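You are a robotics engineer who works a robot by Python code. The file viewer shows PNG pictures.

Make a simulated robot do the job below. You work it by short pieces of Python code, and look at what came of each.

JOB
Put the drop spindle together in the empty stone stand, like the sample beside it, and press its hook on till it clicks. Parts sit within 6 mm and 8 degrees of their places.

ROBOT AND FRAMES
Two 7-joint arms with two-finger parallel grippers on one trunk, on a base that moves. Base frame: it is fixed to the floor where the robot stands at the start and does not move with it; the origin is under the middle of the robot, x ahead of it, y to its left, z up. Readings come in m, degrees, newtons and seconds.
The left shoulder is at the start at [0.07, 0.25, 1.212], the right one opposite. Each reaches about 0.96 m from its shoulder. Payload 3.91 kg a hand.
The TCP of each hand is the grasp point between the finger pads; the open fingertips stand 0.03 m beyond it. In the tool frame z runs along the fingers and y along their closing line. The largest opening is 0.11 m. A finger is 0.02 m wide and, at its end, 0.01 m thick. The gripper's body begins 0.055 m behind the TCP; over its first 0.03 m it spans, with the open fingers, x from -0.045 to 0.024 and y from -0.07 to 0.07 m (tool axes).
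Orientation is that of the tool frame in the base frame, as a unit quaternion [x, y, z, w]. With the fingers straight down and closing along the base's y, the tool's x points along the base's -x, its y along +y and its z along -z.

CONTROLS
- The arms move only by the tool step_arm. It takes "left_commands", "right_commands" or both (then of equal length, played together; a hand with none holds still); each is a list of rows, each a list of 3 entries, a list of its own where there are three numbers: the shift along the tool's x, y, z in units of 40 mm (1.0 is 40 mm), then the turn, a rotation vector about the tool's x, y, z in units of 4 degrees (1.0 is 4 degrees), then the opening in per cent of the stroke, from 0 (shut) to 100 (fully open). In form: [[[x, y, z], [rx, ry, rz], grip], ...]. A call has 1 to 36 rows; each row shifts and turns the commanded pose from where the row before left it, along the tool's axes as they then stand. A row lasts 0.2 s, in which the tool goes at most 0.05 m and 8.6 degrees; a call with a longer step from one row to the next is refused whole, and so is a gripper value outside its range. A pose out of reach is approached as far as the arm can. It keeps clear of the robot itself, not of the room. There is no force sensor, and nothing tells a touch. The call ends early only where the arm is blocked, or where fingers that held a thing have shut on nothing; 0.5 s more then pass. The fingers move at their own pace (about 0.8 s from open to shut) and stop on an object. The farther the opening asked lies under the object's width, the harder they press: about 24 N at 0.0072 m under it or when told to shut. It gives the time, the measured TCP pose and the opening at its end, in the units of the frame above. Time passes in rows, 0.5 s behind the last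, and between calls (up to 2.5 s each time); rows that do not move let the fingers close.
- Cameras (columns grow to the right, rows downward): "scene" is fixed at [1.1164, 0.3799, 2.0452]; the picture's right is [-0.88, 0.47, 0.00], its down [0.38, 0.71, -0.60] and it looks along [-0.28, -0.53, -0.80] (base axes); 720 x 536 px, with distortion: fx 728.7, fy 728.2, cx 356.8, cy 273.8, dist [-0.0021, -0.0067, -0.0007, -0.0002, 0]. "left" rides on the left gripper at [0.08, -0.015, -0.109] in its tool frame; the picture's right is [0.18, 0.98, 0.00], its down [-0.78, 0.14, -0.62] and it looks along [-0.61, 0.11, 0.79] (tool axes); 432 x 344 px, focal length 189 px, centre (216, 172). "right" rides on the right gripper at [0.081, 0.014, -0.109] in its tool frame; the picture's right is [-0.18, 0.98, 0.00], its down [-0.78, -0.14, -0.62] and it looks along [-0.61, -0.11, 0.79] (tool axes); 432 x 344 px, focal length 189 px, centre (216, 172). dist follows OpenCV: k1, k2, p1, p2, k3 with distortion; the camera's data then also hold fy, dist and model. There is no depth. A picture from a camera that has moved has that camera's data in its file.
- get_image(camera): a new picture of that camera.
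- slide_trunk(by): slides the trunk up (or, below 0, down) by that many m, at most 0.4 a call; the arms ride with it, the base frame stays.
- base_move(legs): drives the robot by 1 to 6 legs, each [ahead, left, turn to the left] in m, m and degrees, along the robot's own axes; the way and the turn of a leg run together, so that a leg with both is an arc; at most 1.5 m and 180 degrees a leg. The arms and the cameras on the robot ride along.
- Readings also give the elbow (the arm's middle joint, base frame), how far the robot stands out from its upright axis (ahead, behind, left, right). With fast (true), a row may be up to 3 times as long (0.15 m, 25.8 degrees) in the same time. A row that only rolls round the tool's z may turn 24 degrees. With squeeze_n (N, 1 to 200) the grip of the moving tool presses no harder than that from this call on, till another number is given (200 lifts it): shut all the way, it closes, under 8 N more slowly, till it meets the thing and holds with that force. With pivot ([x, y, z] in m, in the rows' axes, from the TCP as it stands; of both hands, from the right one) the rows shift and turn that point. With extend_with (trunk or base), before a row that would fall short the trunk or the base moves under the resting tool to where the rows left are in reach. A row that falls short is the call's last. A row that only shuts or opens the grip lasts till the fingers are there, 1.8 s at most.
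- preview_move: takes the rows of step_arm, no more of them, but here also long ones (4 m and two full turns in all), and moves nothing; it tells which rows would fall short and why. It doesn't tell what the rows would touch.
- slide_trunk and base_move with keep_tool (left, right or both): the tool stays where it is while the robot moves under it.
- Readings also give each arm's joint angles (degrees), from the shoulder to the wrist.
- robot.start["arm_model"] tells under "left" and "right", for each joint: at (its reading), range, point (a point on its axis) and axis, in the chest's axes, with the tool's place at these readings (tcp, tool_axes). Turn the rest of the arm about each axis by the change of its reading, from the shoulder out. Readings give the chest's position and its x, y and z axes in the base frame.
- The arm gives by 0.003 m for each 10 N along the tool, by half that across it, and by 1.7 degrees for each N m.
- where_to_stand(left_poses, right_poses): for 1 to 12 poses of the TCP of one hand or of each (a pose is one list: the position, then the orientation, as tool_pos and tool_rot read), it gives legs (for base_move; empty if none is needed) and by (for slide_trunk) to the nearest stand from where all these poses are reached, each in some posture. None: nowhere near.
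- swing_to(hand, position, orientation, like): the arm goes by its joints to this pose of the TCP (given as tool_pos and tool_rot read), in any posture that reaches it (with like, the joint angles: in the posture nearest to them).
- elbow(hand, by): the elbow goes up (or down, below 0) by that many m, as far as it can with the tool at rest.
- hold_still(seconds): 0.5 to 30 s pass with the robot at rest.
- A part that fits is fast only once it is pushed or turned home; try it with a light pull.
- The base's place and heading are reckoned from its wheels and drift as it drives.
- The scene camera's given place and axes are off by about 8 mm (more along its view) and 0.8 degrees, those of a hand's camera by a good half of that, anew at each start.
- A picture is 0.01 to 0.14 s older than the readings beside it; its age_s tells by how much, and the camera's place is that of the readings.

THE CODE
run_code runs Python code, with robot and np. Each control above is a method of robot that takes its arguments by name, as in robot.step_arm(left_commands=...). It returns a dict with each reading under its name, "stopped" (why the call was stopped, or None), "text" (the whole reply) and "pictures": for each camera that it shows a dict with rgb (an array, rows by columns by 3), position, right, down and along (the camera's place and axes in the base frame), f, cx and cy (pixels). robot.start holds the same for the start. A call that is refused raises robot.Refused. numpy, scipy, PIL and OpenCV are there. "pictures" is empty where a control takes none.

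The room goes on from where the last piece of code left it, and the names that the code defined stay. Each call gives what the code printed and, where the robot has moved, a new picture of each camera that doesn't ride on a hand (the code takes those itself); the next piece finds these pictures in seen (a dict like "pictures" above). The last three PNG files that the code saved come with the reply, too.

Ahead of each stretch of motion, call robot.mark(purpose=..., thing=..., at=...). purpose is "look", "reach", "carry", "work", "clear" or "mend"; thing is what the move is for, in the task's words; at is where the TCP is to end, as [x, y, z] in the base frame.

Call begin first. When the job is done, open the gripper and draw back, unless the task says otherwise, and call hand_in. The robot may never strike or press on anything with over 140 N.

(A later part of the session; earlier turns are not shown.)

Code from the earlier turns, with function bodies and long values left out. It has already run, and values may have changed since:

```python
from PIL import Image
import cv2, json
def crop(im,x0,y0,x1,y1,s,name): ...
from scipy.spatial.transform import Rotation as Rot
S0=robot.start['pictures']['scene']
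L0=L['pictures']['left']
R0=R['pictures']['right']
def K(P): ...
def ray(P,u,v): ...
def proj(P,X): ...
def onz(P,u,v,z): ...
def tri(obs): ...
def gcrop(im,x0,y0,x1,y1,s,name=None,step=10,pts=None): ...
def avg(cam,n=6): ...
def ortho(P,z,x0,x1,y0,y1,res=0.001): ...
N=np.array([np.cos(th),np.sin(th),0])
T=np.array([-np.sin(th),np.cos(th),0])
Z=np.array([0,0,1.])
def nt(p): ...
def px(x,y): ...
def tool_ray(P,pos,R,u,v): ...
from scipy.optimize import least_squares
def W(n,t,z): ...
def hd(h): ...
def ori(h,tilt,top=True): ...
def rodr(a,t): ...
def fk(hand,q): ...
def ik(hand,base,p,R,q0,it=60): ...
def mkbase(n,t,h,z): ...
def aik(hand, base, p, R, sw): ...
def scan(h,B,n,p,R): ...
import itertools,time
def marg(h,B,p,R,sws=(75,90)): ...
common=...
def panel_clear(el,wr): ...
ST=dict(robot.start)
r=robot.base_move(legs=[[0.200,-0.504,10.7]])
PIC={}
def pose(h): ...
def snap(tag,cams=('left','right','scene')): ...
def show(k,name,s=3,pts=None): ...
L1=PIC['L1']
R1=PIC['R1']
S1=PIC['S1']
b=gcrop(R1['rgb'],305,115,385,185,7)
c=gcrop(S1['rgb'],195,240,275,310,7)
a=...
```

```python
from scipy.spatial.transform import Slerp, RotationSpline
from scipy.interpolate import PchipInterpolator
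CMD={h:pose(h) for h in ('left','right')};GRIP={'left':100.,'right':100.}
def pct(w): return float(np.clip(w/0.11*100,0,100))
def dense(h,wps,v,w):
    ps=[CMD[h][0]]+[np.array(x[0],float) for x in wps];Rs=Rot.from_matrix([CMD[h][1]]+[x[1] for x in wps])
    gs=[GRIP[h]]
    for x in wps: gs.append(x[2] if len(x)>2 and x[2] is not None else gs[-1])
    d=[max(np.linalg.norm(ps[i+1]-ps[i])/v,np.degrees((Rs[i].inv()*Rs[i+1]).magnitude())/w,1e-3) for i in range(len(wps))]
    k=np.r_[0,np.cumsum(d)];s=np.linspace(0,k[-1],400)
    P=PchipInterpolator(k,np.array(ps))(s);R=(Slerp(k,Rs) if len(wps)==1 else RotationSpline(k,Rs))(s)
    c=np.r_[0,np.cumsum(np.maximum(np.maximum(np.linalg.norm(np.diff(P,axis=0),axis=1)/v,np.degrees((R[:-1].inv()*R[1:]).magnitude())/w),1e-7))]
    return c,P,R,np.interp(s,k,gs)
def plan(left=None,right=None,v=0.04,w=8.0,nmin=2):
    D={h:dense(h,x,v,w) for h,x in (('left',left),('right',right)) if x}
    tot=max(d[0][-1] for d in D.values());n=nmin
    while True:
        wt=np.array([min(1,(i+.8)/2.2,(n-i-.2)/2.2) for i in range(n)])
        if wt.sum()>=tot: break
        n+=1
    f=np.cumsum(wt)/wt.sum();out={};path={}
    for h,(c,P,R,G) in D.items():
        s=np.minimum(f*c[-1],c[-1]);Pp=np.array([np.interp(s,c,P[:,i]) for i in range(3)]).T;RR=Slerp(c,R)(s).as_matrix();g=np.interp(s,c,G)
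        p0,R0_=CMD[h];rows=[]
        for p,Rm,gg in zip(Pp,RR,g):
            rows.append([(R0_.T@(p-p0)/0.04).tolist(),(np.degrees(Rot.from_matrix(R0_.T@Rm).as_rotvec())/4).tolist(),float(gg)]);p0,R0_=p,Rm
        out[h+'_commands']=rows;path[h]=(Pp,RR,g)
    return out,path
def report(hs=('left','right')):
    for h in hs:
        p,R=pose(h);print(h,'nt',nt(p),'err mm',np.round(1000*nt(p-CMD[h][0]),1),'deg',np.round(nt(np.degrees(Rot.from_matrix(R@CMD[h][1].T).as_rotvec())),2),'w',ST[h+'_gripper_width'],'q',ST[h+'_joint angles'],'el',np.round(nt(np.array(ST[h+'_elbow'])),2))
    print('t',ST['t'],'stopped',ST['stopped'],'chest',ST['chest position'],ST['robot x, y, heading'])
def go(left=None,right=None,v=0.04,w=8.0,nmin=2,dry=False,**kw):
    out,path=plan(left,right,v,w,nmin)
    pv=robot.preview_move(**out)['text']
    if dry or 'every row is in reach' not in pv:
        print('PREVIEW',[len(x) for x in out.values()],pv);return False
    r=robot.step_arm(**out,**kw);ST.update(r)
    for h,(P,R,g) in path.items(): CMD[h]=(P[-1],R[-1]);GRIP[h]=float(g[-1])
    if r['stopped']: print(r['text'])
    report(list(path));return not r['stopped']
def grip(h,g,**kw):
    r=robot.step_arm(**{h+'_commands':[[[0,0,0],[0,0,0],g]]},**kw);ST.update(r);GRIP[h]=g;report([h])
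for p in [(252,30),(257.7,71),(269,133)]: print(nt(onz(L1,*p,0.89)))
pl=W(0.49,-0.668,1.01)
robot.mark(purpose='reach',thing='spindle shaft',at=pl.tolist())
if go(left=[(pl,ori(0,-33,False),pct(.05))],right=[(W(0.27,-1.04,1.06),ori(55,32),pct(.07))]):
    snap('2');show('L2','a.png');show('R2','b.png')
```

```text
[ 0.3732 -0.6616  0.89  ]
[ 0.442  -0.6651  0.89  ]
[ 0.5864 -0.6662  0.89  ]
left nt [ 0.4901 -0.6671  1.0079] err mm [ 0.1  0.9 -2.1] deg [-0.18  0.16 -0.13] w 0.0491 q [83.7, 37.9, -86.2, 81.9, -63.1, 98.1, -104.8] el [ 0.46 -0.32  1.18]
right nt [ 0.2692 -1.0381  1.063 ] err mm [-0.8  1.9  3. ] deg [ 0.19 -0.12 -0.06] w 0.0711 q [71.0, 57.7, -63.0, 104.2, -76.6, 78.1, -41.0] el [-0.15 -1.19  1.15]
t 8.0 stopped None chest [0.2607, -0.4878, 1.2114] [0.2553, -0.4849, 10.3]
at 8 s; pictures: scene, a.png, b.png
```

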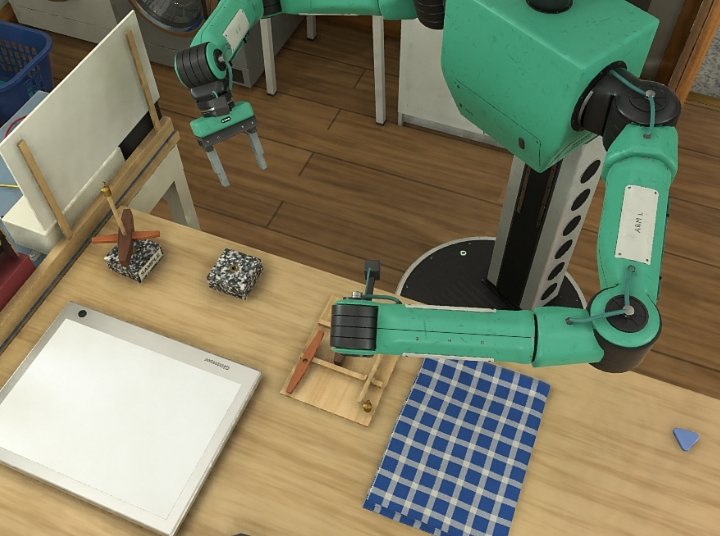

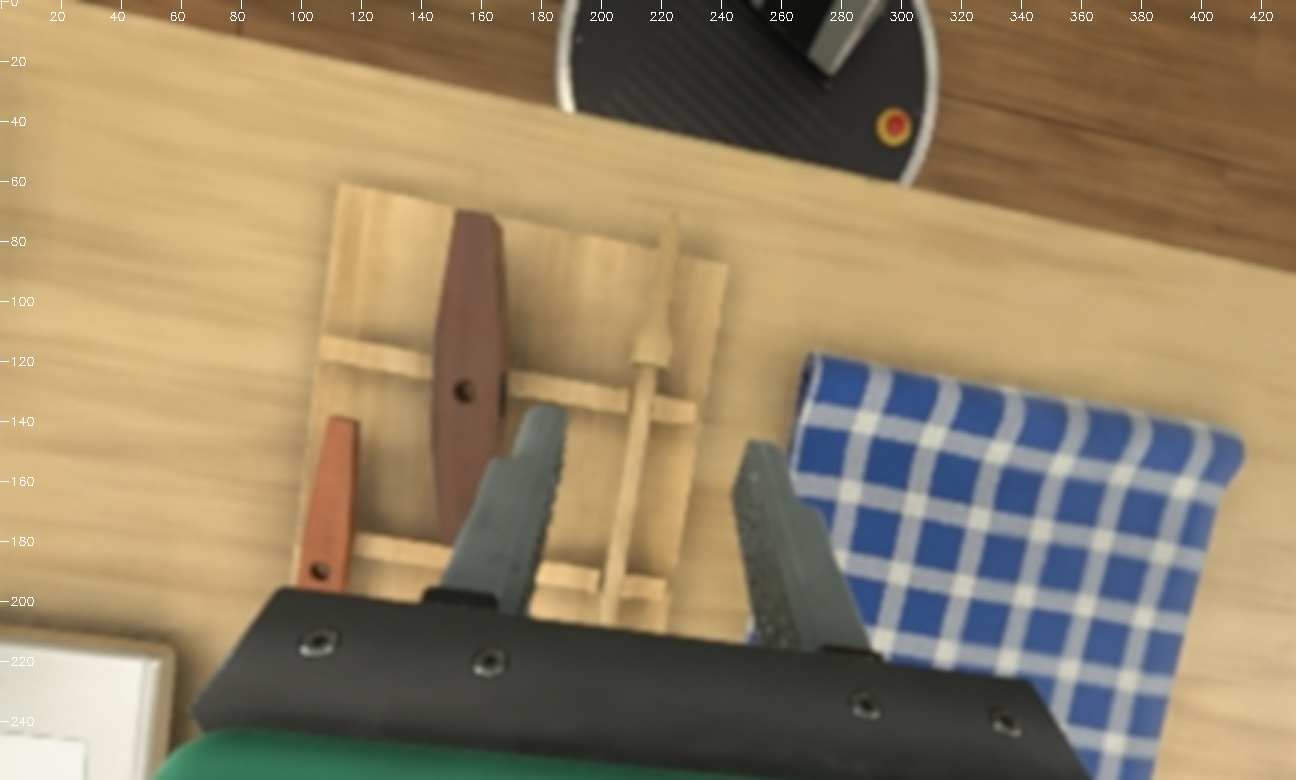

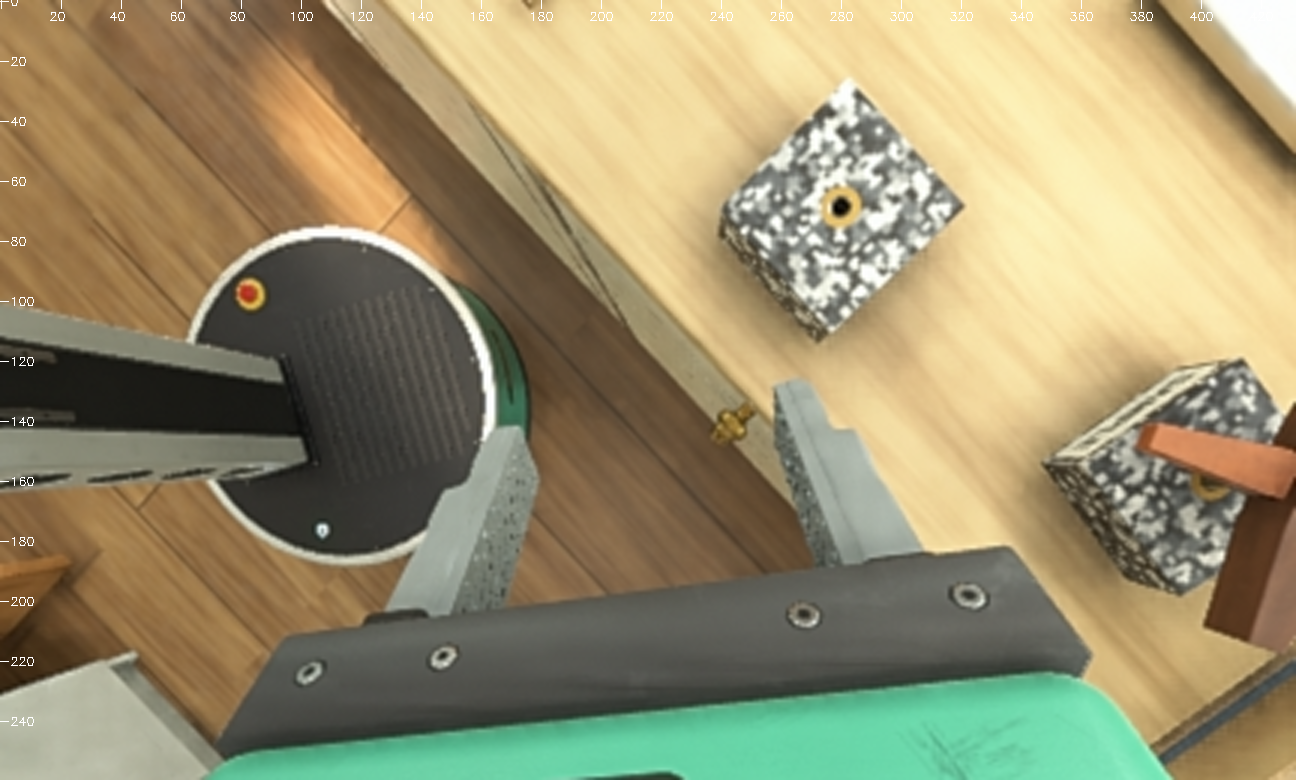

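```python
L2=PIC['L2'];R2=PIC['R2'];S2=PIC['S2']
for k,P,h in (('L0',L0,'left'),('R0',R0,'right')):
    P['tp']=np.array(robot.start[h+'_tool_pos']);P['tR']=Rot.from_quat(robot.start[h+'_tool_rot']).as_matrix();P['cam']=h;PIC[k]=P
S0['cam']='scene';PIC['S0']=S0
for k in ('L0','L1','L2','R0','R1','R2'):
    P=PIC[k];print(k,P['tR'].T@(P['position']-P['tp']),Rot.from_matrix(P['tR'].T@np.array([P['right'],P['down'],P['along']]).T).as_rotvec(degrees=True))
def blob(k,u,v,r,sign=1):
    g=PIC[k]['rgb'].astype(float).mean(2)*sign
    for it in range(4):
        x0,y0=int(round(u))-r-1,int(round(v))-r-1;sub=g[y0:y0+2*r+3,x0:x0+2*r+3];Y,X=np.mgrid[y0:y0+2*r+3,x0:x0+2*r+3]
        d=np.hypot(X-u,Y-v);bg=np.median(sub[(d>r-1)&(d<r+.7)]);mn=sub[d<r].min()
        w=np.clip((bg-sub)/(bg-mn)-.25,0,.5)*(d<r);u,v=(w*X).sum()/w.sum(),(w*Y).sum()/w.sum()
    return round(u,2),round(v,2)
OBS={}
def ob(name,**kw):
    OBS.setdefault(name,{}).update(kw)
ob('stand',S1=blob('S1',233.5,267.6,4),L1=blob('L1',106,115,3),R1=blob('R1',346,159.7,3),R2=blob('R2',280,68.5,5))
ob('thickhole',S1=blob('S1',348,329.5,4),L1=blob('L1',227.5,97,4),L2=blob('L2',154,130,6),L0=blob('L0',66,155.5,3))
ob('thinhole',S1=blob('S1',304.5,360,4),L1=blob('L1',216.5,135.5,3),L2=blob('L2',106.5,190,5))
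print(OBS)
for n,o in OBS.items():
    X,e=tri([(PIC[k],*uv) for k,uv in o.items() if k[0]!='S' and k[1]!='0']);print(n,nt(X),e)
gcrop(L2['rgb'],90,50,250,215,7,'a.png');gcrop(R2['rgb'],230,15,330,125,8,'b.png');
```

```text
L0 [ 0.0799 -0.0159 -0.1091] [-31.6158 -26.3412  76.6182]
L1 [ 0.0796 -0.015  -0.1079] [-31.5408 -26.3234  76.6695]
L2 [ 0.0805 -0.0144 -0.1106] [-31.6335 -26.4485  76.5428]
R0 [ 0.0807  0.0149 -0.1098] [-27.6066 -33.0387  96.1281]
R1 [ 0.0822  0.0144 -0.1093] [-27.7298 -33.158   96.2356]
R2 [ 0.0804  0.0132 -0.1072] [-27.8697 -33.1214  96.2485]
{'stand': {'S1': (np.float64(233.29), np.float64(267.79)), 'L1': (np.float64(105.77), np.float64(115.22)), 'R1': (np.float64(346.01), np.float64(159.72)), 'R2': (np.float64(279.93), np.float64(68.53))}, 'thickhole': {'S1': (np.float64(348.26), np.float64(329.63)), 'L1': (np.float64(227.62), np.float64(96.83)), 'L2': (np.float64(153.72), np.float64(130.38)), 'L0': (np.float64(66.03), np.float64(156.27))}, 'thinhole': {'S1': (np.float64(304.74), np.float64(359.74)), 'L1': (np.float64(216.65), np.float64(135.5)), 'L2': (np.float64(105.62), np.float64(190.55))}}
stand [ 0.412  -0.9997  0.9086] [array([ 0.5, -1.1]), array([0.8, 0.8]), array([0.9, 1.2])]
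thickhole [ 0.4632 -0.7362  0.914 ] [array([ 0.1, -0. ]), array([-0.1,  0. ])]
thinhole [ 0.5447 -0.7882  0.9011] [array([ 0.1, -0.1]), array([-0.2,  0.2])]
at 8 s; pictures: a.png, b.png
```

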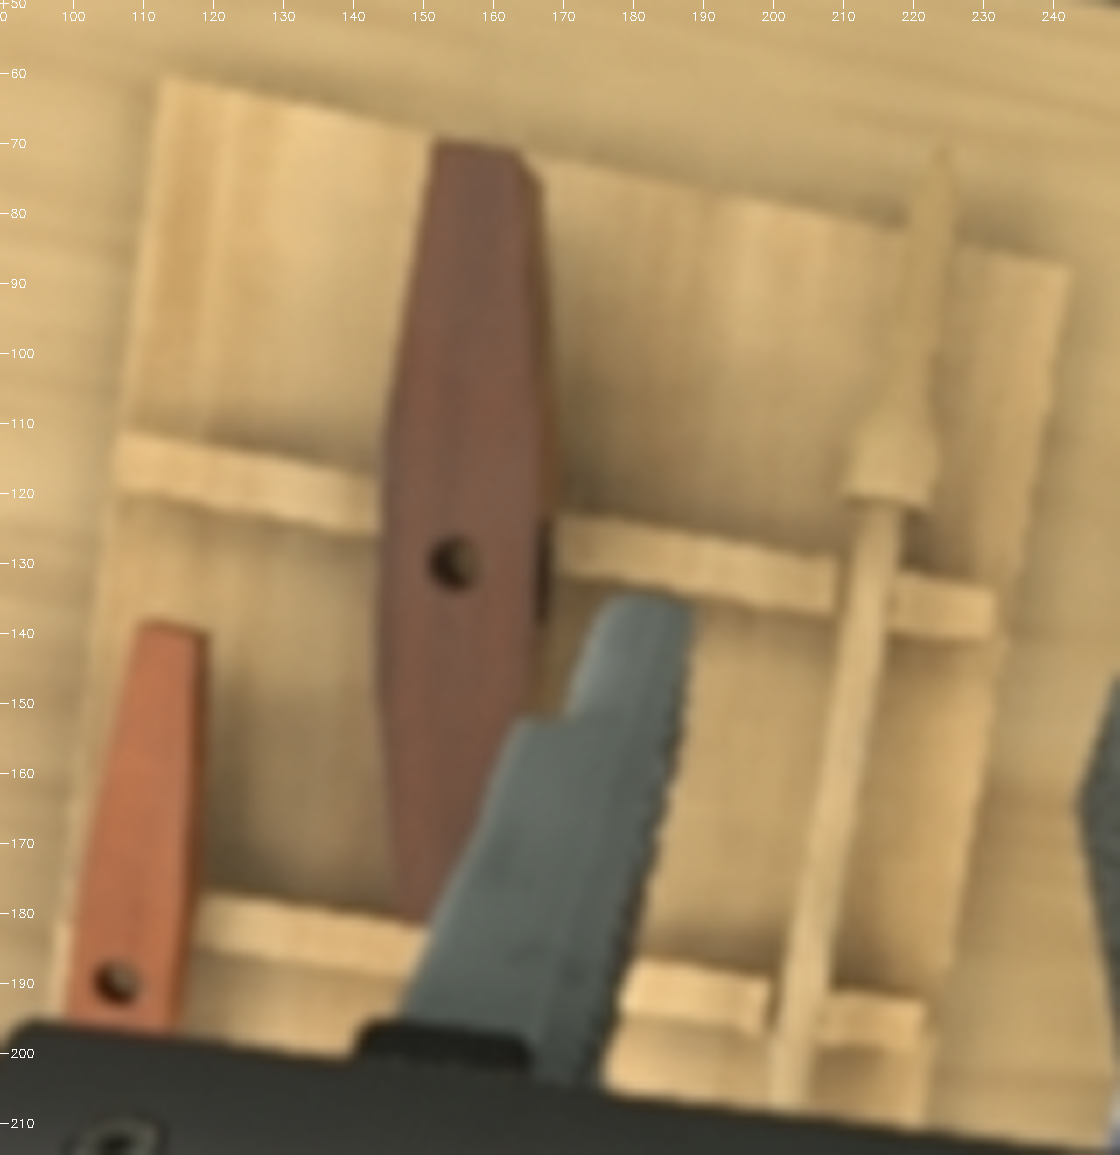

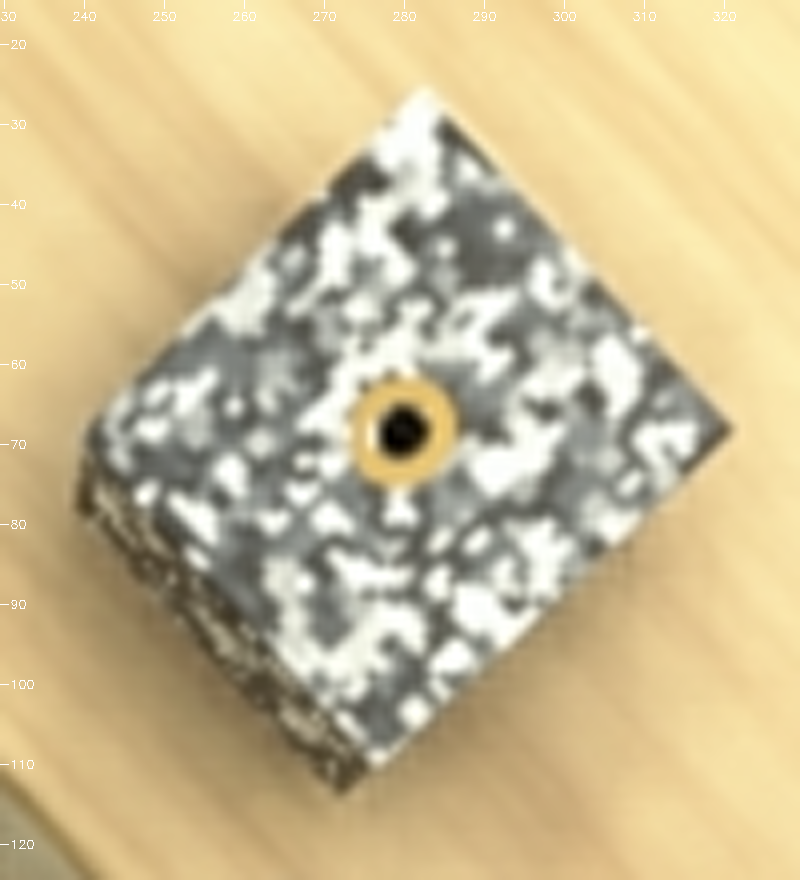

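```python
ob('thickhole',L2=(154.3,129.9));ob('thinhole',L2=(106.3,190.0),S1=(304.8,360.2));ob('stand',S1=(233.7,267.7))
ob('c1',S1=(332,295),L1=(183,64.7),L2=(112.3,60.2))
ob('c2',S1=(413,322.3),L1=(267.3,32.2),L2=(242.3,87.5),L0=(71,105))
ob('c3',S1=(367,425.7),L1=(280.7,138))
ob('s_nl',S1=(261.3,258.7),R1=(360.5,138),R2=(240.5,67.5))
ob('s_nr',S1=(225.5,247.5),L1=(78.5,104),R2=(276.5,110.5))
ob('s_fr',S1=(206,277),L1=(103,135.5),R2=(321.3,68.2))
ob('s_fl',L1=(132,126),R1=(370.5,161),R2=(282.7,25))
ob('s_nlb',L1=(116.3,86.3),R1=(350.7,129.3),R2=(238.8,77.5))
ob('thick_n',L2=(157.5,69.9),L1=(216.6,64.1),S1=(359.9,299.1))
ob('thick_f',L1=(235.6,122.3),S1=(337.1,361.1))
ob('thin_n',L2=(113.7,138.5),L1=(209.9,111.3),S1=(321.2,330.4))
ob('thin_f',L1=(222.4,154.5),S1=(288.2,391.5))
ob('tip',L2=(224,69.5),L1=(251.5,30))
ob('collar',L2=(216,121),L1=(258,70),S1=(389.5,336))
ob('cloth1',S1=(430,343),L0=(95,109.5),L1=(293.5,43),L2=(269.5,116.5))
ob('cloth2',S1=(364,506),L0=(181,195),L1=(302,172),R0=(380,212.5))
ob('estop',S1=(565.5,342.5),L2=(297.8,41.5),R2=(82.5,97.2))
ob('hook',S1=(367,406.5),L1=(275,131.5))
ob('sample',L1=(47.5,155),R2=(404,159.5))
def camR(P): return Rot.from_matrix(np.array([P['right'],P['down'],P['along']]).T).as_matrix()
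MNT={}
for h in ('left','right'):
    Ps=[P for P in PIC.values() if P['cam']==h]
    MNT[h]=(np.array([0.080,-0.015,-0.109] if h=='left' else [0.081,0.014,-0.109]),Rot.from_matrix([P['tR'].T@camR(P) for P in Ps]).mean().as_matrix())
def tool_from_cam(P):
    m,M=MNT[P['cam']];R=camR(P)@M.T;return P['position']-R@m,R
for k in ('L1','R1','L2','R2'):
    P=PIC[k];p,R=tool_from_cam(P);print(k,nt(p),1000*nt(p-P['tp']))
CAL={'left':np.zeros(6),'right':np.zeros(6),'scene':np.zeros(6),'base':np.zeros(3)};DP={}
def cam(k,cal=None,dp=None):
    cal=cal or CAL;dp=DP if dp is None else dp
    P=PIC[k];c=cal[P['cam']]
    if 'Rc' not in P: P['Rc']=camR(P)
    R=P['Rc'];d=dp.get(k,np.zeros(6))
    o=P['position']+R@(c[:3]+d[:3]);R=R@cv2.Rodrigues(c[3:]+d[3:])[0]
    if k in('L0','R0'):
        b=cal['base'];Rz=rodr(Z,b[2]);o=Rz@o+[b[0],b[1],0];R=Rz@R
    Q=dict(P);Q.update(position=o,right=R[:,0],down=R[:,1],along=R[:,2]);return Q
def ba(sp=0.0004,sr=0.06,verbose=True):
    global X3
    names=[n for n in OBS if len(OBS[n])>1];ks=sorted({k for n in names for k in OBS[n]});hk=[k for k in ks if k[0]!='S']
    X0=np.array([tri([(cam(k),*uv) for k,uv in OBS[n].items()])[0] for n in names])
    idx={k:[i for i,n in enumerate(names) if k in OBS[n]] for k in ks};uv={k:np.array([OBS[names[i]][k] for i in idx[k]],float) for k in ks}
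    def un(x): return {'left':x[:6],'right':x[6:12],'scene':x[12:18],'base':x[18:21]},{k:x[21+6*i:27+6*i] for i,k in enumerate(hk)},x[21+6*len(hk):].reshape(-1,3)
    sg=np.r_[[.003]*3,[.005]*3,[.003]*3,[.005]*3,[.02]*3,[.02]*3,.01,.01,.01,np.tile([sp]*3+[np.radians(sr)]*3,len(hk))]
    def f(x):
        cal,dp,X=un(x)
        return np.concatenate([((proj(cam(k,cal,dp),X[idx[k]])-uv[k])/np.array([SIG.get(names[i],.5) for i in idx[k]])[:,None]).ravel() for k in ks]+[x[:len(sg)]/sg]+[e(cal,dp,dict(zip(names,X))) for e in EXTRA])
    s=least_squares(f,np.r_[np.zeros(len(sg)),X0.ravel()],x_scale=0.001,loss='soft_l1',f_scale=2)
    cal,dp,X=un(s.x);CAL.update(cal);DP.clear();DP.update(dp);X3=dict(zip(names,X))
    sd=np.sqrt(np.diag(np.linalg.inv(s.jac.T@s.jac)));sc,_,sX=un(sd)
    for c in cal: print(c,np.round(cal[c]*1000,1),'+-',np.round(sc[c]*1000,1))
    print('cost',s.cost,len(s.fun)-len(s.x))
    if verbose:
        for i,n in enumerate(names): print(n,nt(X[i]),np.round(sX[i]*1000,1),{k:np.round(proj(cam(k),X[i])[0]-v,1).tolist() for k,v in OBS[n].items()})
SIG={'stand':.25,'thickhole':.3,'thinhole':.3,'cloth1':1,'cloth2':1,'tip':1,'collar':.8,'hook':1,'sample':1,'estop':.7};EXTRA=[]
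ba()
```

```text
L1 [ 0.4218 -0.7477  1.2069] [ 0.2123 -0.1538 -1.2139]
R1 [ 0.107  -1.1239  1.1453] [-0.8461  0.8632  0.3001]
L2 [ 0.4907 -0.6665  1.0096] [0.6298 0.5582 1.6558]
R2 [ 0.2687 -1.0375  1.0612] [-0.4176  0.606  -1.7953]
left [-1.6 -2.2 -0.  -0.6 -1.6 -1. ] +- [1.9 2.  1.8 3.4 2.8 3.7]
right [ 2.3  2.8 -3.2 -2.9 -3.8 -0.4] +- [1.7 1.7 2.5 4.1 3.3 4.1]
scene [-27.2  -5.8  -4.4  -8.2  -6.6  10.1] +- [7.2 8.6 7.  5.9 5.2 4.5]
base [10.9 -5.8 -7. ] +- [2.7 5.1 5.7]
cost 18.311889436889853 64
stand [ 0.4106 -1.0011  0.9124] [1.  1.2 1.7] {'S1': [0.0, -0.0], 'L1': [-0.0, 0.0], 'R1': [-0.1, -0.0], 'R2': [0.0, -0.1]}
thickhole [ 0.4609 -0.738   0.9132] [1.2 1.7 2. ] {'S1': [0.0, -0.1], 'L1': [0.1, 0.1], 'L2': [-0.1, -0.0], 'L0': [0.1, -0.1]}
thinhole [ 0.5424 -0.7899  0.9   ] [1.3 1.7 2. ] {'S1': [-0.0, -0.0], 'L1': [0.1, -0.0], 'L2': [-0.0, -0.0]}
c1 [ 0.3805 -0.8063  0.8825] [1.1 1.7 2.4] {'S1': [-0.1, -0.5], 'L1': [-0.2, 0.2], 'L2': [0.3, 0.1]}
c2 [ 0.3832 -0.6369  0.8822] [1.4 1.9 2.2] {'S1': [0.4, 0.1], 'L1': [-0.2, -0.2], 'L2': [-0.0, 0.1], 'L0': [-0.1, 0.4]}
c3 [ 0.6119 -0.6416  0.8814] [1.9 2.4 2.6] {'S1': [0.2, 0.0], 'L1': [-0.2, 0.1]}
s_nl [ 0.3726 -0.9609  0.914 ] [1.1 1.3 1.9] {'S1': [-0.7, 0.1], 'R1': [0.5, -0.3], 'R2': [-0.1, 0.2]}
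s_nr [ 0.3704 -1.0407  0.9098] [1.2 1.1 2.2] {'S1': [0.2, 0.3], 'L1': [-0.3, -0.7], 'R2': [0.5, -0.2]}
s_fr [ 0.4497 -1.041   0.9114] [1.3 1.3 2. ] {'S1': [0.2, -0.0], 'L1': [0.0, 0.3], 'R2': [-0.0, 0.1]}
s_fl [ 0.4507 -0.9611  0.9124] [1.3 1.5 2.2] {'L1': [0.1, -0.2], 'R1': [-0.3, 0.6], 'R2': [-0.3, -0.1]}
s_nlb [ 0.3711 -0.9605  0.8781] [1.1 1.3 2.1] {'L1': [0.1, 0.2], 'R1': [0.3, -0.0], 'R2': [0.0, 0.4]}
thick_n [ 0.3964 -0.7402  0.9221] [1.2 1.8 2.3] {'L2': [0.0, -0.3], 'L1': [-0.2, 0.2], 'S1': [0.2, 0.4]}
thick_f [ 0.5239 -0.7357  0.9018] [1.6 2.1 2.6] {'L1': [0.8, -0.4], 'S1': [-0.7, -0.1]}
thin_n [ 0.4781 -0.7841  0.9086] [1.3 1.7 2.3] {'L2': [-0.2, 0.1], 'L1': [-0.3, -0.1], 'S1': [0.5, 0.1]}
thin_f [ 0.6055 -0.7949  0.8885] [1.7 2.1 2.6] {'L1': [0.3, -0.1], 'S1': [-0.2, -0.1]}
tip [ 0.37   -0.6656  0.8943] [1.7 2.1 4.2] {'L2': [0.3, 0.0], 'L1': [-0.4, 0.1]}
collar [ 0.4359 -0.6666  0.896 ] [1.5 2.  3.3] {'L2': [-0.0, 0.2], 'L1': [0.1, -0.3], 'S1': [-0.2, -0.2]}
cloth1 [ 0.416  -0.5935  0.8856] [1.7 2.2 2.9] {'S1': [-0.2, -0.4], 'L0': [-0.0, -0.6], 'L1': [-0.0, 0.2], 'L2': [0.1, 0.4]}
cloth2 [ 0.7437 -0.5953  0.879 ] [2.6 2.9 3. ] {'S1': [0.1, 0.3], 'L0': [-0.6, 0.4], 'L1': [0.3, -0.6], 'R0': [-0.1, 0.2]}
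estop [-0.0834 -0.3146  0.2807] [ 9.7  3.8 11.4] {'S1': [-0.0, 0.0], 'L2': [-0.3, 0.3], 'R2': [-0.6, 0.1]}
hook [ 0.5828 -0.6535  0.8917] [2.2 2.7 3.8] {'S1': [-0.1, -0.0], 'L1': [0.1, -0.1]}
sample [ 0.4496 -1.2152  0.9075] [4.8 2.1 5.3] {'L1': [-0.0, 0.4], 'R2': [-0.1, 0.0]}
at 8 s; pictures: none, as the robot has not moved
```

```python
def tcam(h):
    m,M=MNT[h];c=CAL[h];R=M@cv2.Rodrigues(c[3:])[0]
    return dict(position=m+M@c[:3],right=R[:,0],down=R[:,1],along=R[:,2],f=188.9,cx=216.,cy=172.)
def rect(P,img,o,a,b,ra,rb,res=0.0001,grid=0.005):
    A=np.arange(ra[0],ra[1],res);B=np.arange(rb[0],rb[1],res);AA,BB=np.meshgrid(A,B)
    X=o+AA.reshape(-1,1)*a+BB.reshape(-1,1)*b
    c=(X-P['position'])@np.array([P['right'],P['down'],P['along']]).T
    uv=(proj(P,X) if 'dist' in P else c[:,:2]/c[:,2:]*P['f']+[P['cx'],P['cy']]).reshape(AA.shape+(2,)).astype(np.float32)
    im=cv2.remap(img,uv[...,0],uv[...,1],cv2.INTER_CUBIC).copy()
    ga=np.arange(np.ceil(ra[0]/grid-1e-6),ra[1]/grid)*grid;gb=np.arange(np.ceil(rb[0]/grid-1e-6),rb[1]/grid)*grid
    for x in ga:
        cv2.putText(im,'%d'%round(x*1000),(int((x-ra[0])/res)-8,12),0,.4,(0,0,255),1)
        for y in gb: cv2.circle(im,(int(round((x-ra[0])/res)),int(round((y-rb[0])/res))),1,(0,0,255),-1)
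    for y in gb: cv2.putText(im,'%d'%round(y*1000),(0,int((y-rb[0])/res)+4),0,.4,(0,0,255),1)
    return im
ex,ey,ez=np.eye(3)
ims=[rect(tcam(h),PIC[k]['rgb'],s*0.055*ey,ex,ez,(-.02,.02),(-.03,.04)) for h,k in (('left','L1'),('right','R1')) for s in (-1,1)]
Image.fromarray(np.hstack(ims)).save('a.png')
gcrop(S2['rgb'],180,100,290,200,8,'b.png')
Image.fromarray(np.vstack([rect(cam(k),PIC[k]['rgb'],W(0,-0.6665,.896),N,-T,(.36,.61),(-.025,.025),res=.0002,grid=.01) for k in ('L2','L1','S1','L0')])).save('c.png')
```

```text
at 8 s; pictures: a.png, b.png, c.png
```

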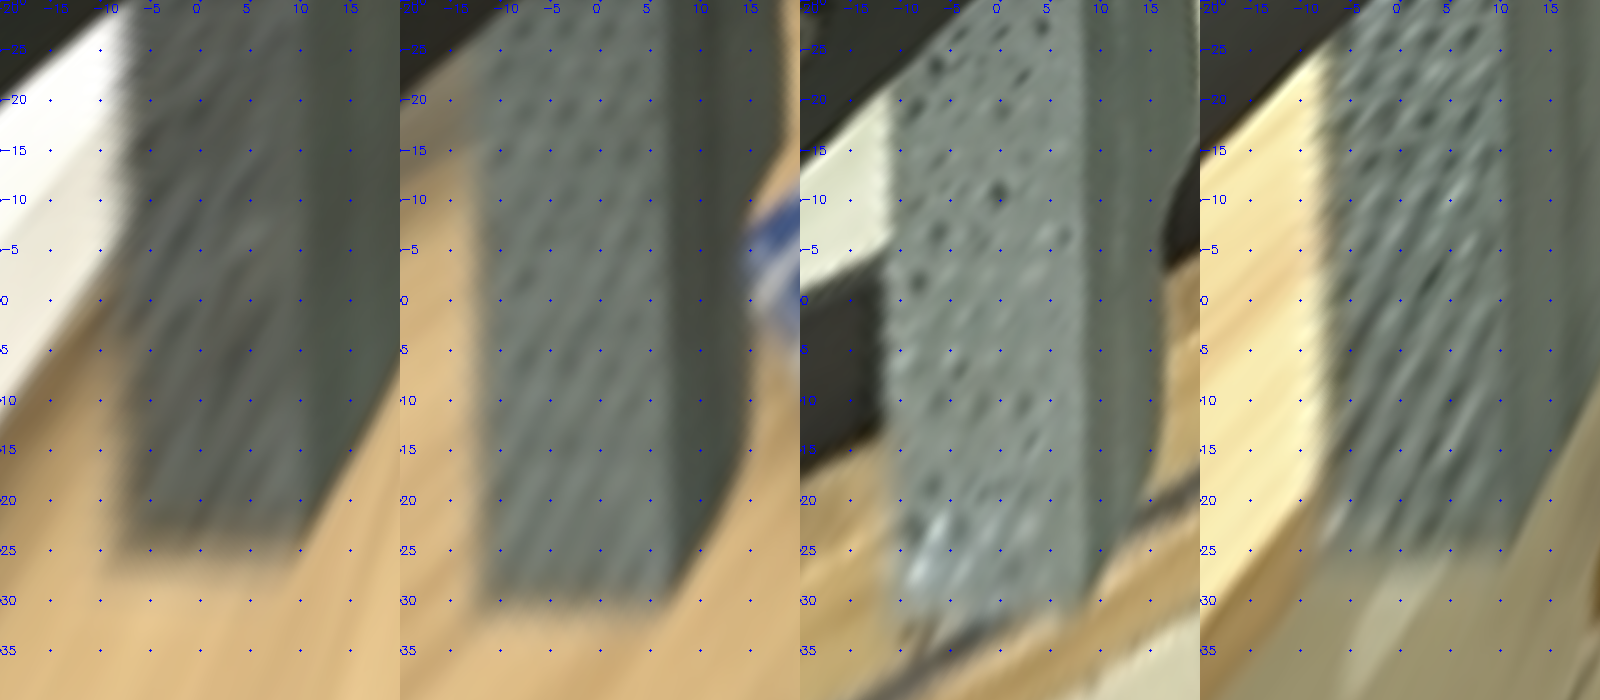

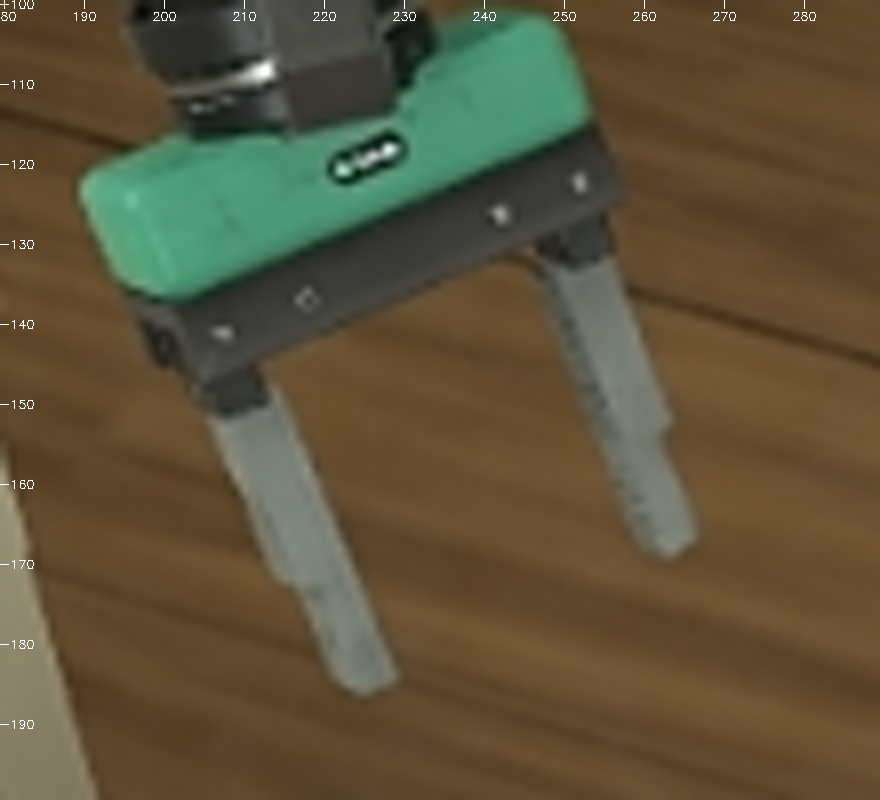

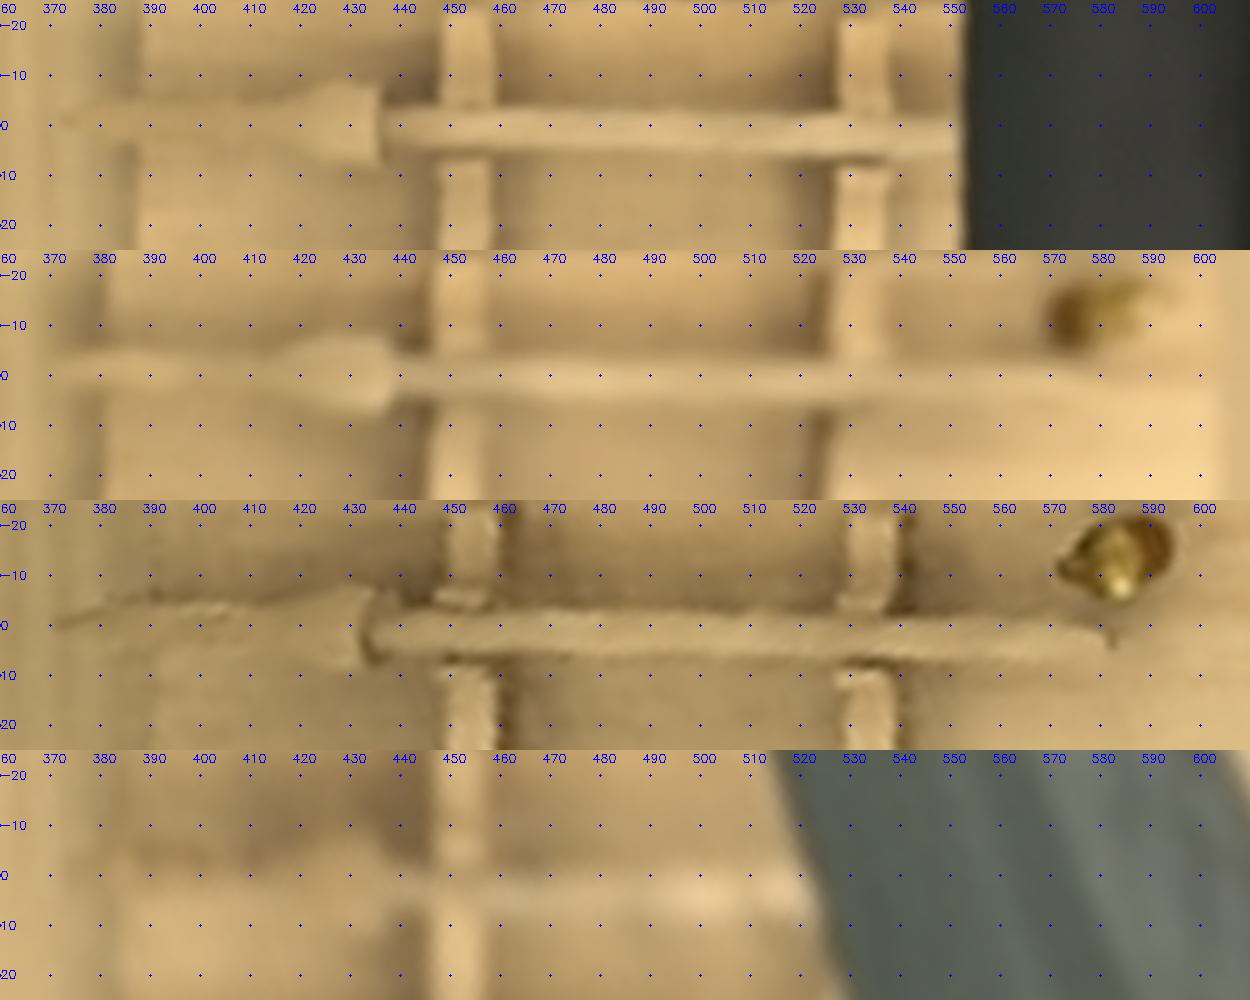

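```python
PAD=[]
for h,s,x0,x1,ze,xa,xb in [('left',-1,-9,10,26,-7.8,10.3),('left',1,-12.5,7,31,-12.7,7),('right',-1,-11.3,8.3,32,-11.2,8.3),('right',1,-7.7,11,26,-7.8,10.5)]:
    C=tcam(h)
    PAD.append((h,s,proj(C,np.array([[x0,s*55,ze],[x1,s*55,ze],[xa,s*55,-18],[xb,s*55,-18]])/1000)))
def tcam(h,cal=None):
    m,M=MNT[h];c=(cal or CAL)[h];R=M@cv2.Rodrigues(c[3:])[0]
    return dict(position=m+M@c[:3],right=R[:,0],down=R[:,1],along=R[:,2],f=188.9,cx=216.,cy=172.)
def padres(cal,dp,X):
    out=[];ze=[]
    for h,s,uv in PAD:
        C=tcam(h,cal);r=np.c_[(uv-[216,172])/188.9,np.ones(4)]@np.array([C['right'],C['down'],C['along']])
        p=C['position']+r*((s*.055-C['position'][1])/r[:,1])[:,None]
        out+=[(p[0,0]+p[1,0])/2/.0005,(p[2,0]+p[3,0])/2/.0005];ze.append((p[0,2]+p[1,2])/2)
    ze=np.array(ze);padres.ze=ze
    return np.r_[out,(ze-ze.mean())/.0007,(ze.mean()-.03)/.0015]
EXTRA=[padres]
ba(sp=0.0003,sr=0.04);print(padres(CAL,DP,X3),padres.ze)
Image.fromarray(np.vstack([rect(cam(k),PIC[k]['rgb'],W(0,-0.6665,.896),N,-T,(.36,.61),(-.025,.025),res=.0002,grid=.01) for k in ('L2','L1','S1','L0')])).save('c.png')
```

```text
left [-0.2 -3.2 -0.8 -0.8 -2.8 -3.5] +- [0.4 0.7 0.8 2.  2.4 2.2]
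right [ 0.9  2.9 -3.8 -3.7 -1.2 -2.5] +- [0.4 0.9 0.8 2.5 1.9 2.5]
scene [-23.9  -8.4  -4.   -9.4  -8.3   8.2] +- [6.2 7.5 4.5 5.3 4.6 3.5]
base [10.4 -6.4 -7.1] +- [2.  4.9 5.6]
cost 20.179303176842055 77
stand [ 0.4101 -1.0004  0.9128] [0.6 0.6 1.1] {'S1': [0.0, -0.0], 'L1': [-0.0, -0.0], 'R1': [-0.0, -0.1], 'R2': [0.0, -0.0]}
thickhole [ 0.4598 -0.7371  0.9141] [0.6 0.6 1.5] {'S1': [0.1, -0.1], 'L1': [0.1, 0.1], 'L2': [-0.1, -0.0], 'L0': [0.1, -0.2]}
thinhole [ 0.5414 -0.7889  0.9008] [0.8 0.6 1.4] {'S1': [-0.0, 0.0], 'L1': [0.1, 0.1], 'L2': [0.0, -0.1]}
c1 [ 0.3797 -0.8055  0.8835] [0.7 1.1 2. ] {'S1': [-0.1, -0.6], 'L1': [-0.3, 0.2], 'L2': [0.3, 0.2]}
c2 [ 0.382  -0.6363  0.8831] [0.8 0.8 1.8] {'S1': [0.4, 0.1], 'L1': [-0.2, -0.2], 'L2': [-0.0, 0.1], 'L0': [-0.1, 0.4]}
c3 [ 0.6103 -0.6406  0.8819] [1.3 1.2 2.2] {'S1': [0.1, 0.0], 'L1': [-0.1, 0.1]}
s_nl [ 0.372  -0.9604  0.9143] [0.7 0.8 1.4] {'S1': [-0.6, 0.1], 'R1': [0.5, -0.3], 'R2': [-0.0, 0.2]}
s_nr [ 0.3699 -1.0401  0.9101] [0.8 0.8 1.7] {'S1': [0.2, 0.2], 'L1': [-0.3, -0.7], 'R2': [0.5, -0.2]}
s_fr [ 0.4493 -1.0402  0.912 ] [0.9 0.8 1.5] {'S1': [0.2, -0.0], 'L1': [0.0, 0.3], 'R2': [-0.0, 0.1]}
s_fl [ 0.4501 -0.9603  0.9127] [0.9 1.  1.6] {'L1': [0.1, -0.2], 'R1': [-0.3, 0.6], 'R2': [-0.3, -0.1]}
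s_nlb [ 0.3705 -0.9599  0.8783] [0.7 0.8 1.6] {'L1': [0.1, 0.1], 'R1': [0.4, -0.0], 'R2': [0.1, 0.4]}
thick_n [ 0.3955 -0.7394  0.9231] [0.6 0.9 1.9] {'L2': [0.0, -0.2], 'L1': [-0.2, 0.3], 'S1': [0.3, 0.4]}
thick_f [ 0.5227 -0.7347  0.9026] [1.1 1.2 2.2] {'L1': [0.8, -0.4], 'S1': [-0.7, -0.1]}
thin_n [ 0.4771 -0.7832  0.9094] [0.8 0.8 1.9] {'L2': [-0.2, 0.1], 'L1': [-0.3, -0.1], 'S1': [0.5, 0.1]}
thin_f [ 0.6044 -0.7938  0.8891] [1.2 1.2 2.1] {'L1': [0.3, -0.1], 'S1': [-0.2, -0.1]}
tip [ 0.369  -0.665   0.8955] [1.4 1.3 4. ] {'L2': [0.3, 0.0], 'L1': [-0.3, 0.1]}
collar [ 0.4347 -0.6658  0.8969] [1. 1. 3.] {'L2': [-0.0, 0.2], 'L1': [0.2, -0.3], 'S1': [-0.2, -0.2]}
cloth1 [ 0.4148 -0.5929  0.8864] [1.2 1.2 2.6] {'S1': [-0.3, -0.4], 'L0': [-0.1, -0.6], 'L1': [0.1, 0.1], 'L2': [0.0, 0.5]}
cloth2 [ 0.7421 -0.594   0.8798] [2.  1.7 2.4] {'S1': [0.0, 0.3], 'L0': [-0.6, 0.4], 'L1': [0.5, -0.5], 'R0': [-0.2, 0.1]}
estop [-0.0863 -0.3151  0.2784] [ 8.2  3.1 10.1] {'S1': [-0.0, 0.0], 'L2': [-0.4, 0.4], 'R2': [-0.8, 0.2]}
hook [ 0.5813 -0.6526  0.8923] [1.7 1.8 3.5] {'S1': [-0.2, -0.0], 'L1': [0.2, -0.1]}
sample [ 0.4495 -1.2146  0.9086] [4.1 1.9 4.8] {'L1': [-0.0, 0.5], 'R2': [-0.2, 0.0]}
[-0.5301  0.6024 -0.2123 -0.0735 -0.1345  0.1187  0.2789 -0.3571  0.1386 -0.0354  0.0799 -0.1832 -0.4728] [0.0294 0.0293 0.0293 0.0292]
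at 8 s; pictures: c.png
```

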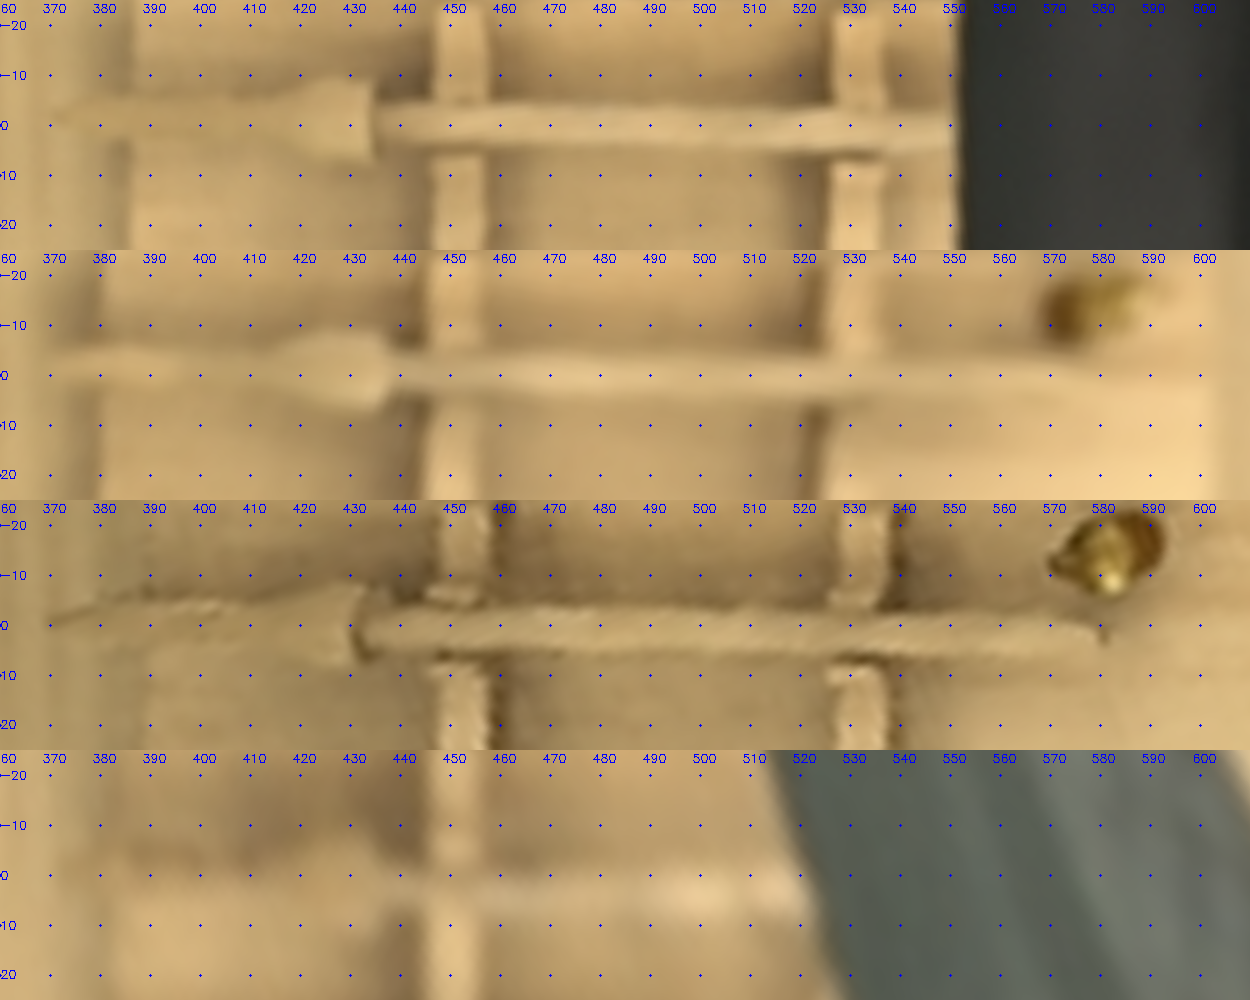

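```python
def true(h):
    P=robot.get_image(camera=h)['pictures'][h];P['cam']=h;return tool_from_cam(P)
def sync(*hs,set=True):
    for h in hs:
        p,R=true(h);print('sync',h,nt(p),np.round(1000*nt(p-CMD[h][0]),2),np.round(nt(np.degrees(Rot.from_matrix(R@CMD[h][1].T).as_rotvec())),2))
        if set: CMD[h]=(p,R)
sync('left','right')
pg=W(0.490,-0.667,0.9143);Rg=ori(-1.3,-35,False)
robot.mark(purpose='reach',thing='spindle shaft',at=pg.tolist())
if go(left=[(pg+0.025*Z,Rg,pct(.034))],v=0.03):
    snap('3');sync('left','right',set=False);show('L3','a.png')
    Image.fromarray(np.vstack([rect(cam(k),PIC[k]['rgb'],W(0,-0.6665,.897),N,-T,(.36,.61),(-.025,.025),res=.0002,grid=.01) for k in ('L2','L3')])).save('c.png')
```

```text
sync left [ 0.4907 -0.6665  1.0096] [ 0.73  1.47 -0.44] [-0.19  0.08 -0.08]
sync right [ 0.2687 -1.0375  1.0612] [-1.27  2.49  1.2 ] [ 0.08 -0.11 -0.13]
left nt [ 0.4889 -0.6676  0.9397] err mm [-1.1 -0.6  0.4] deg [ 0.44 -0.06 -0.11] w 0.0328 q [78.8, 36.2, -89.0, 78.3, -65.1, 94.9, -110.0] el [ 0.46 -0.32  1.15]
t 9.5 stopped None chest [0.2609, -0.4877, 1.2111] [0.2553, -0.4849, 10.3]
sync left [ 0.4887 -0.6668  0.9407] [-1.32  0.22  1.43] [ 0.35 -0.12  0.08]
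sync right [ 0.2685 -1.0378  1.0613] [-0.19 -0.25  0.1 ] [-0.01 -0.    0.02]
at 10 s; pictures: scene, a.png, c.png
```

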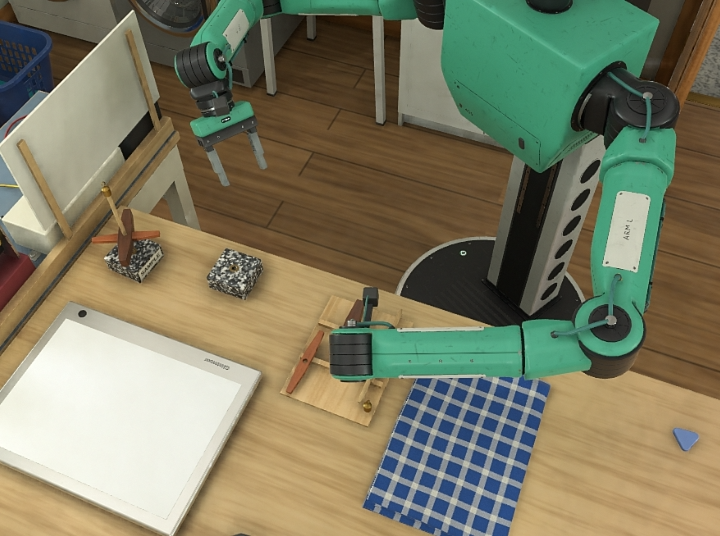

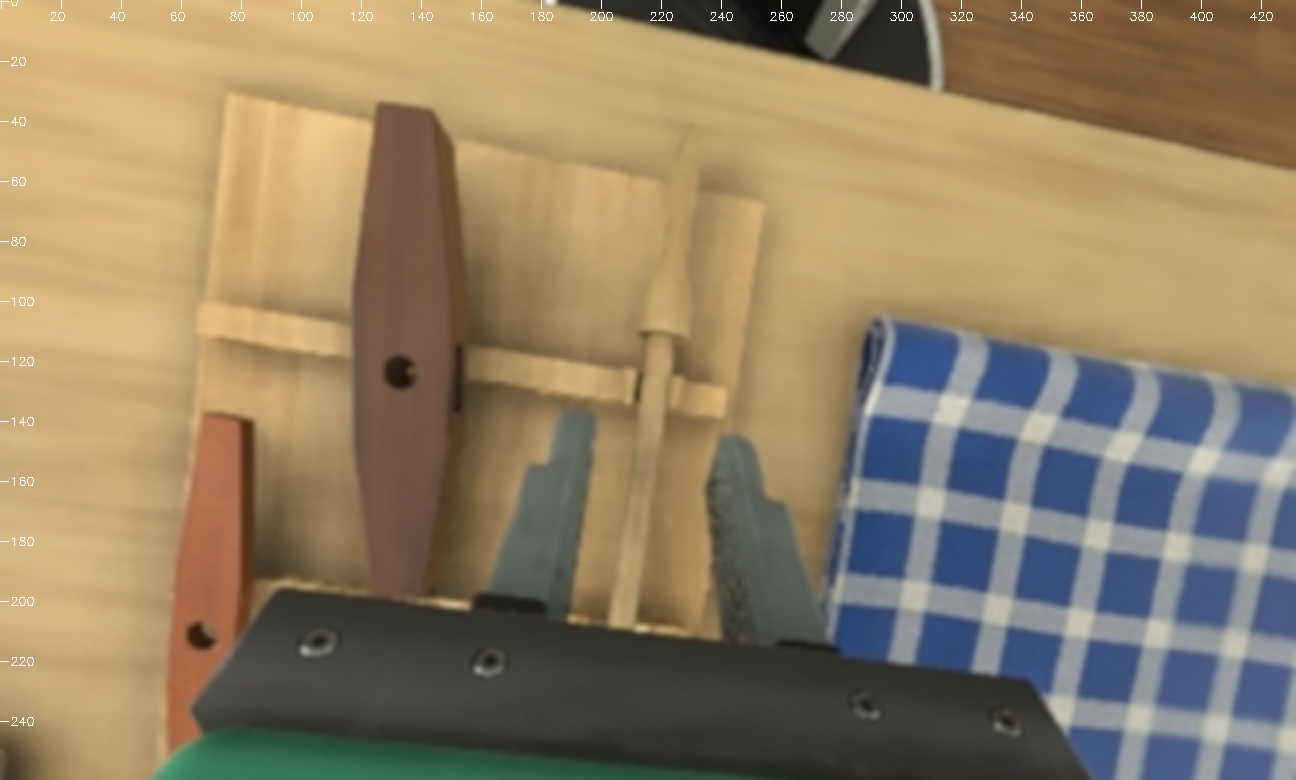

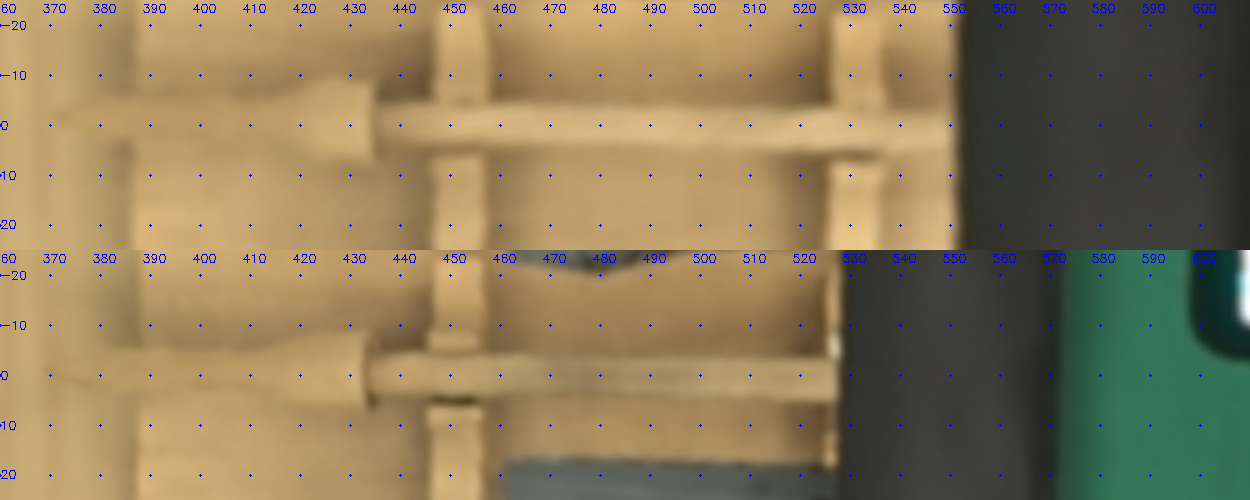

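```python
L3=PIC['L3']
pts=proj(cam('L3'),np.array([X3[n] for n in ('c1','c2','thick_n','thin_n','thickhole','thinhole','tip','collar')]));print(pts)
gcrop(L3['rgb'],60,20,265,150,7,'a.png',pts=pts);gcrop(L3['rgb'],45,100,170,230,8,'b.png',pts=pts);
```

```text
[[ 76.0629  31.4843]
 [254.0301  68.2634]
 [135.1929  35.505 ]
 [ 74.3912 138.2739]
 [133.1904 124.4068]
 [ 67.0123 211.9297]
 [230.3435  41.9435]
 [220.5661 112.4658]]
at 10 s; pictures: a.png, b.png
```

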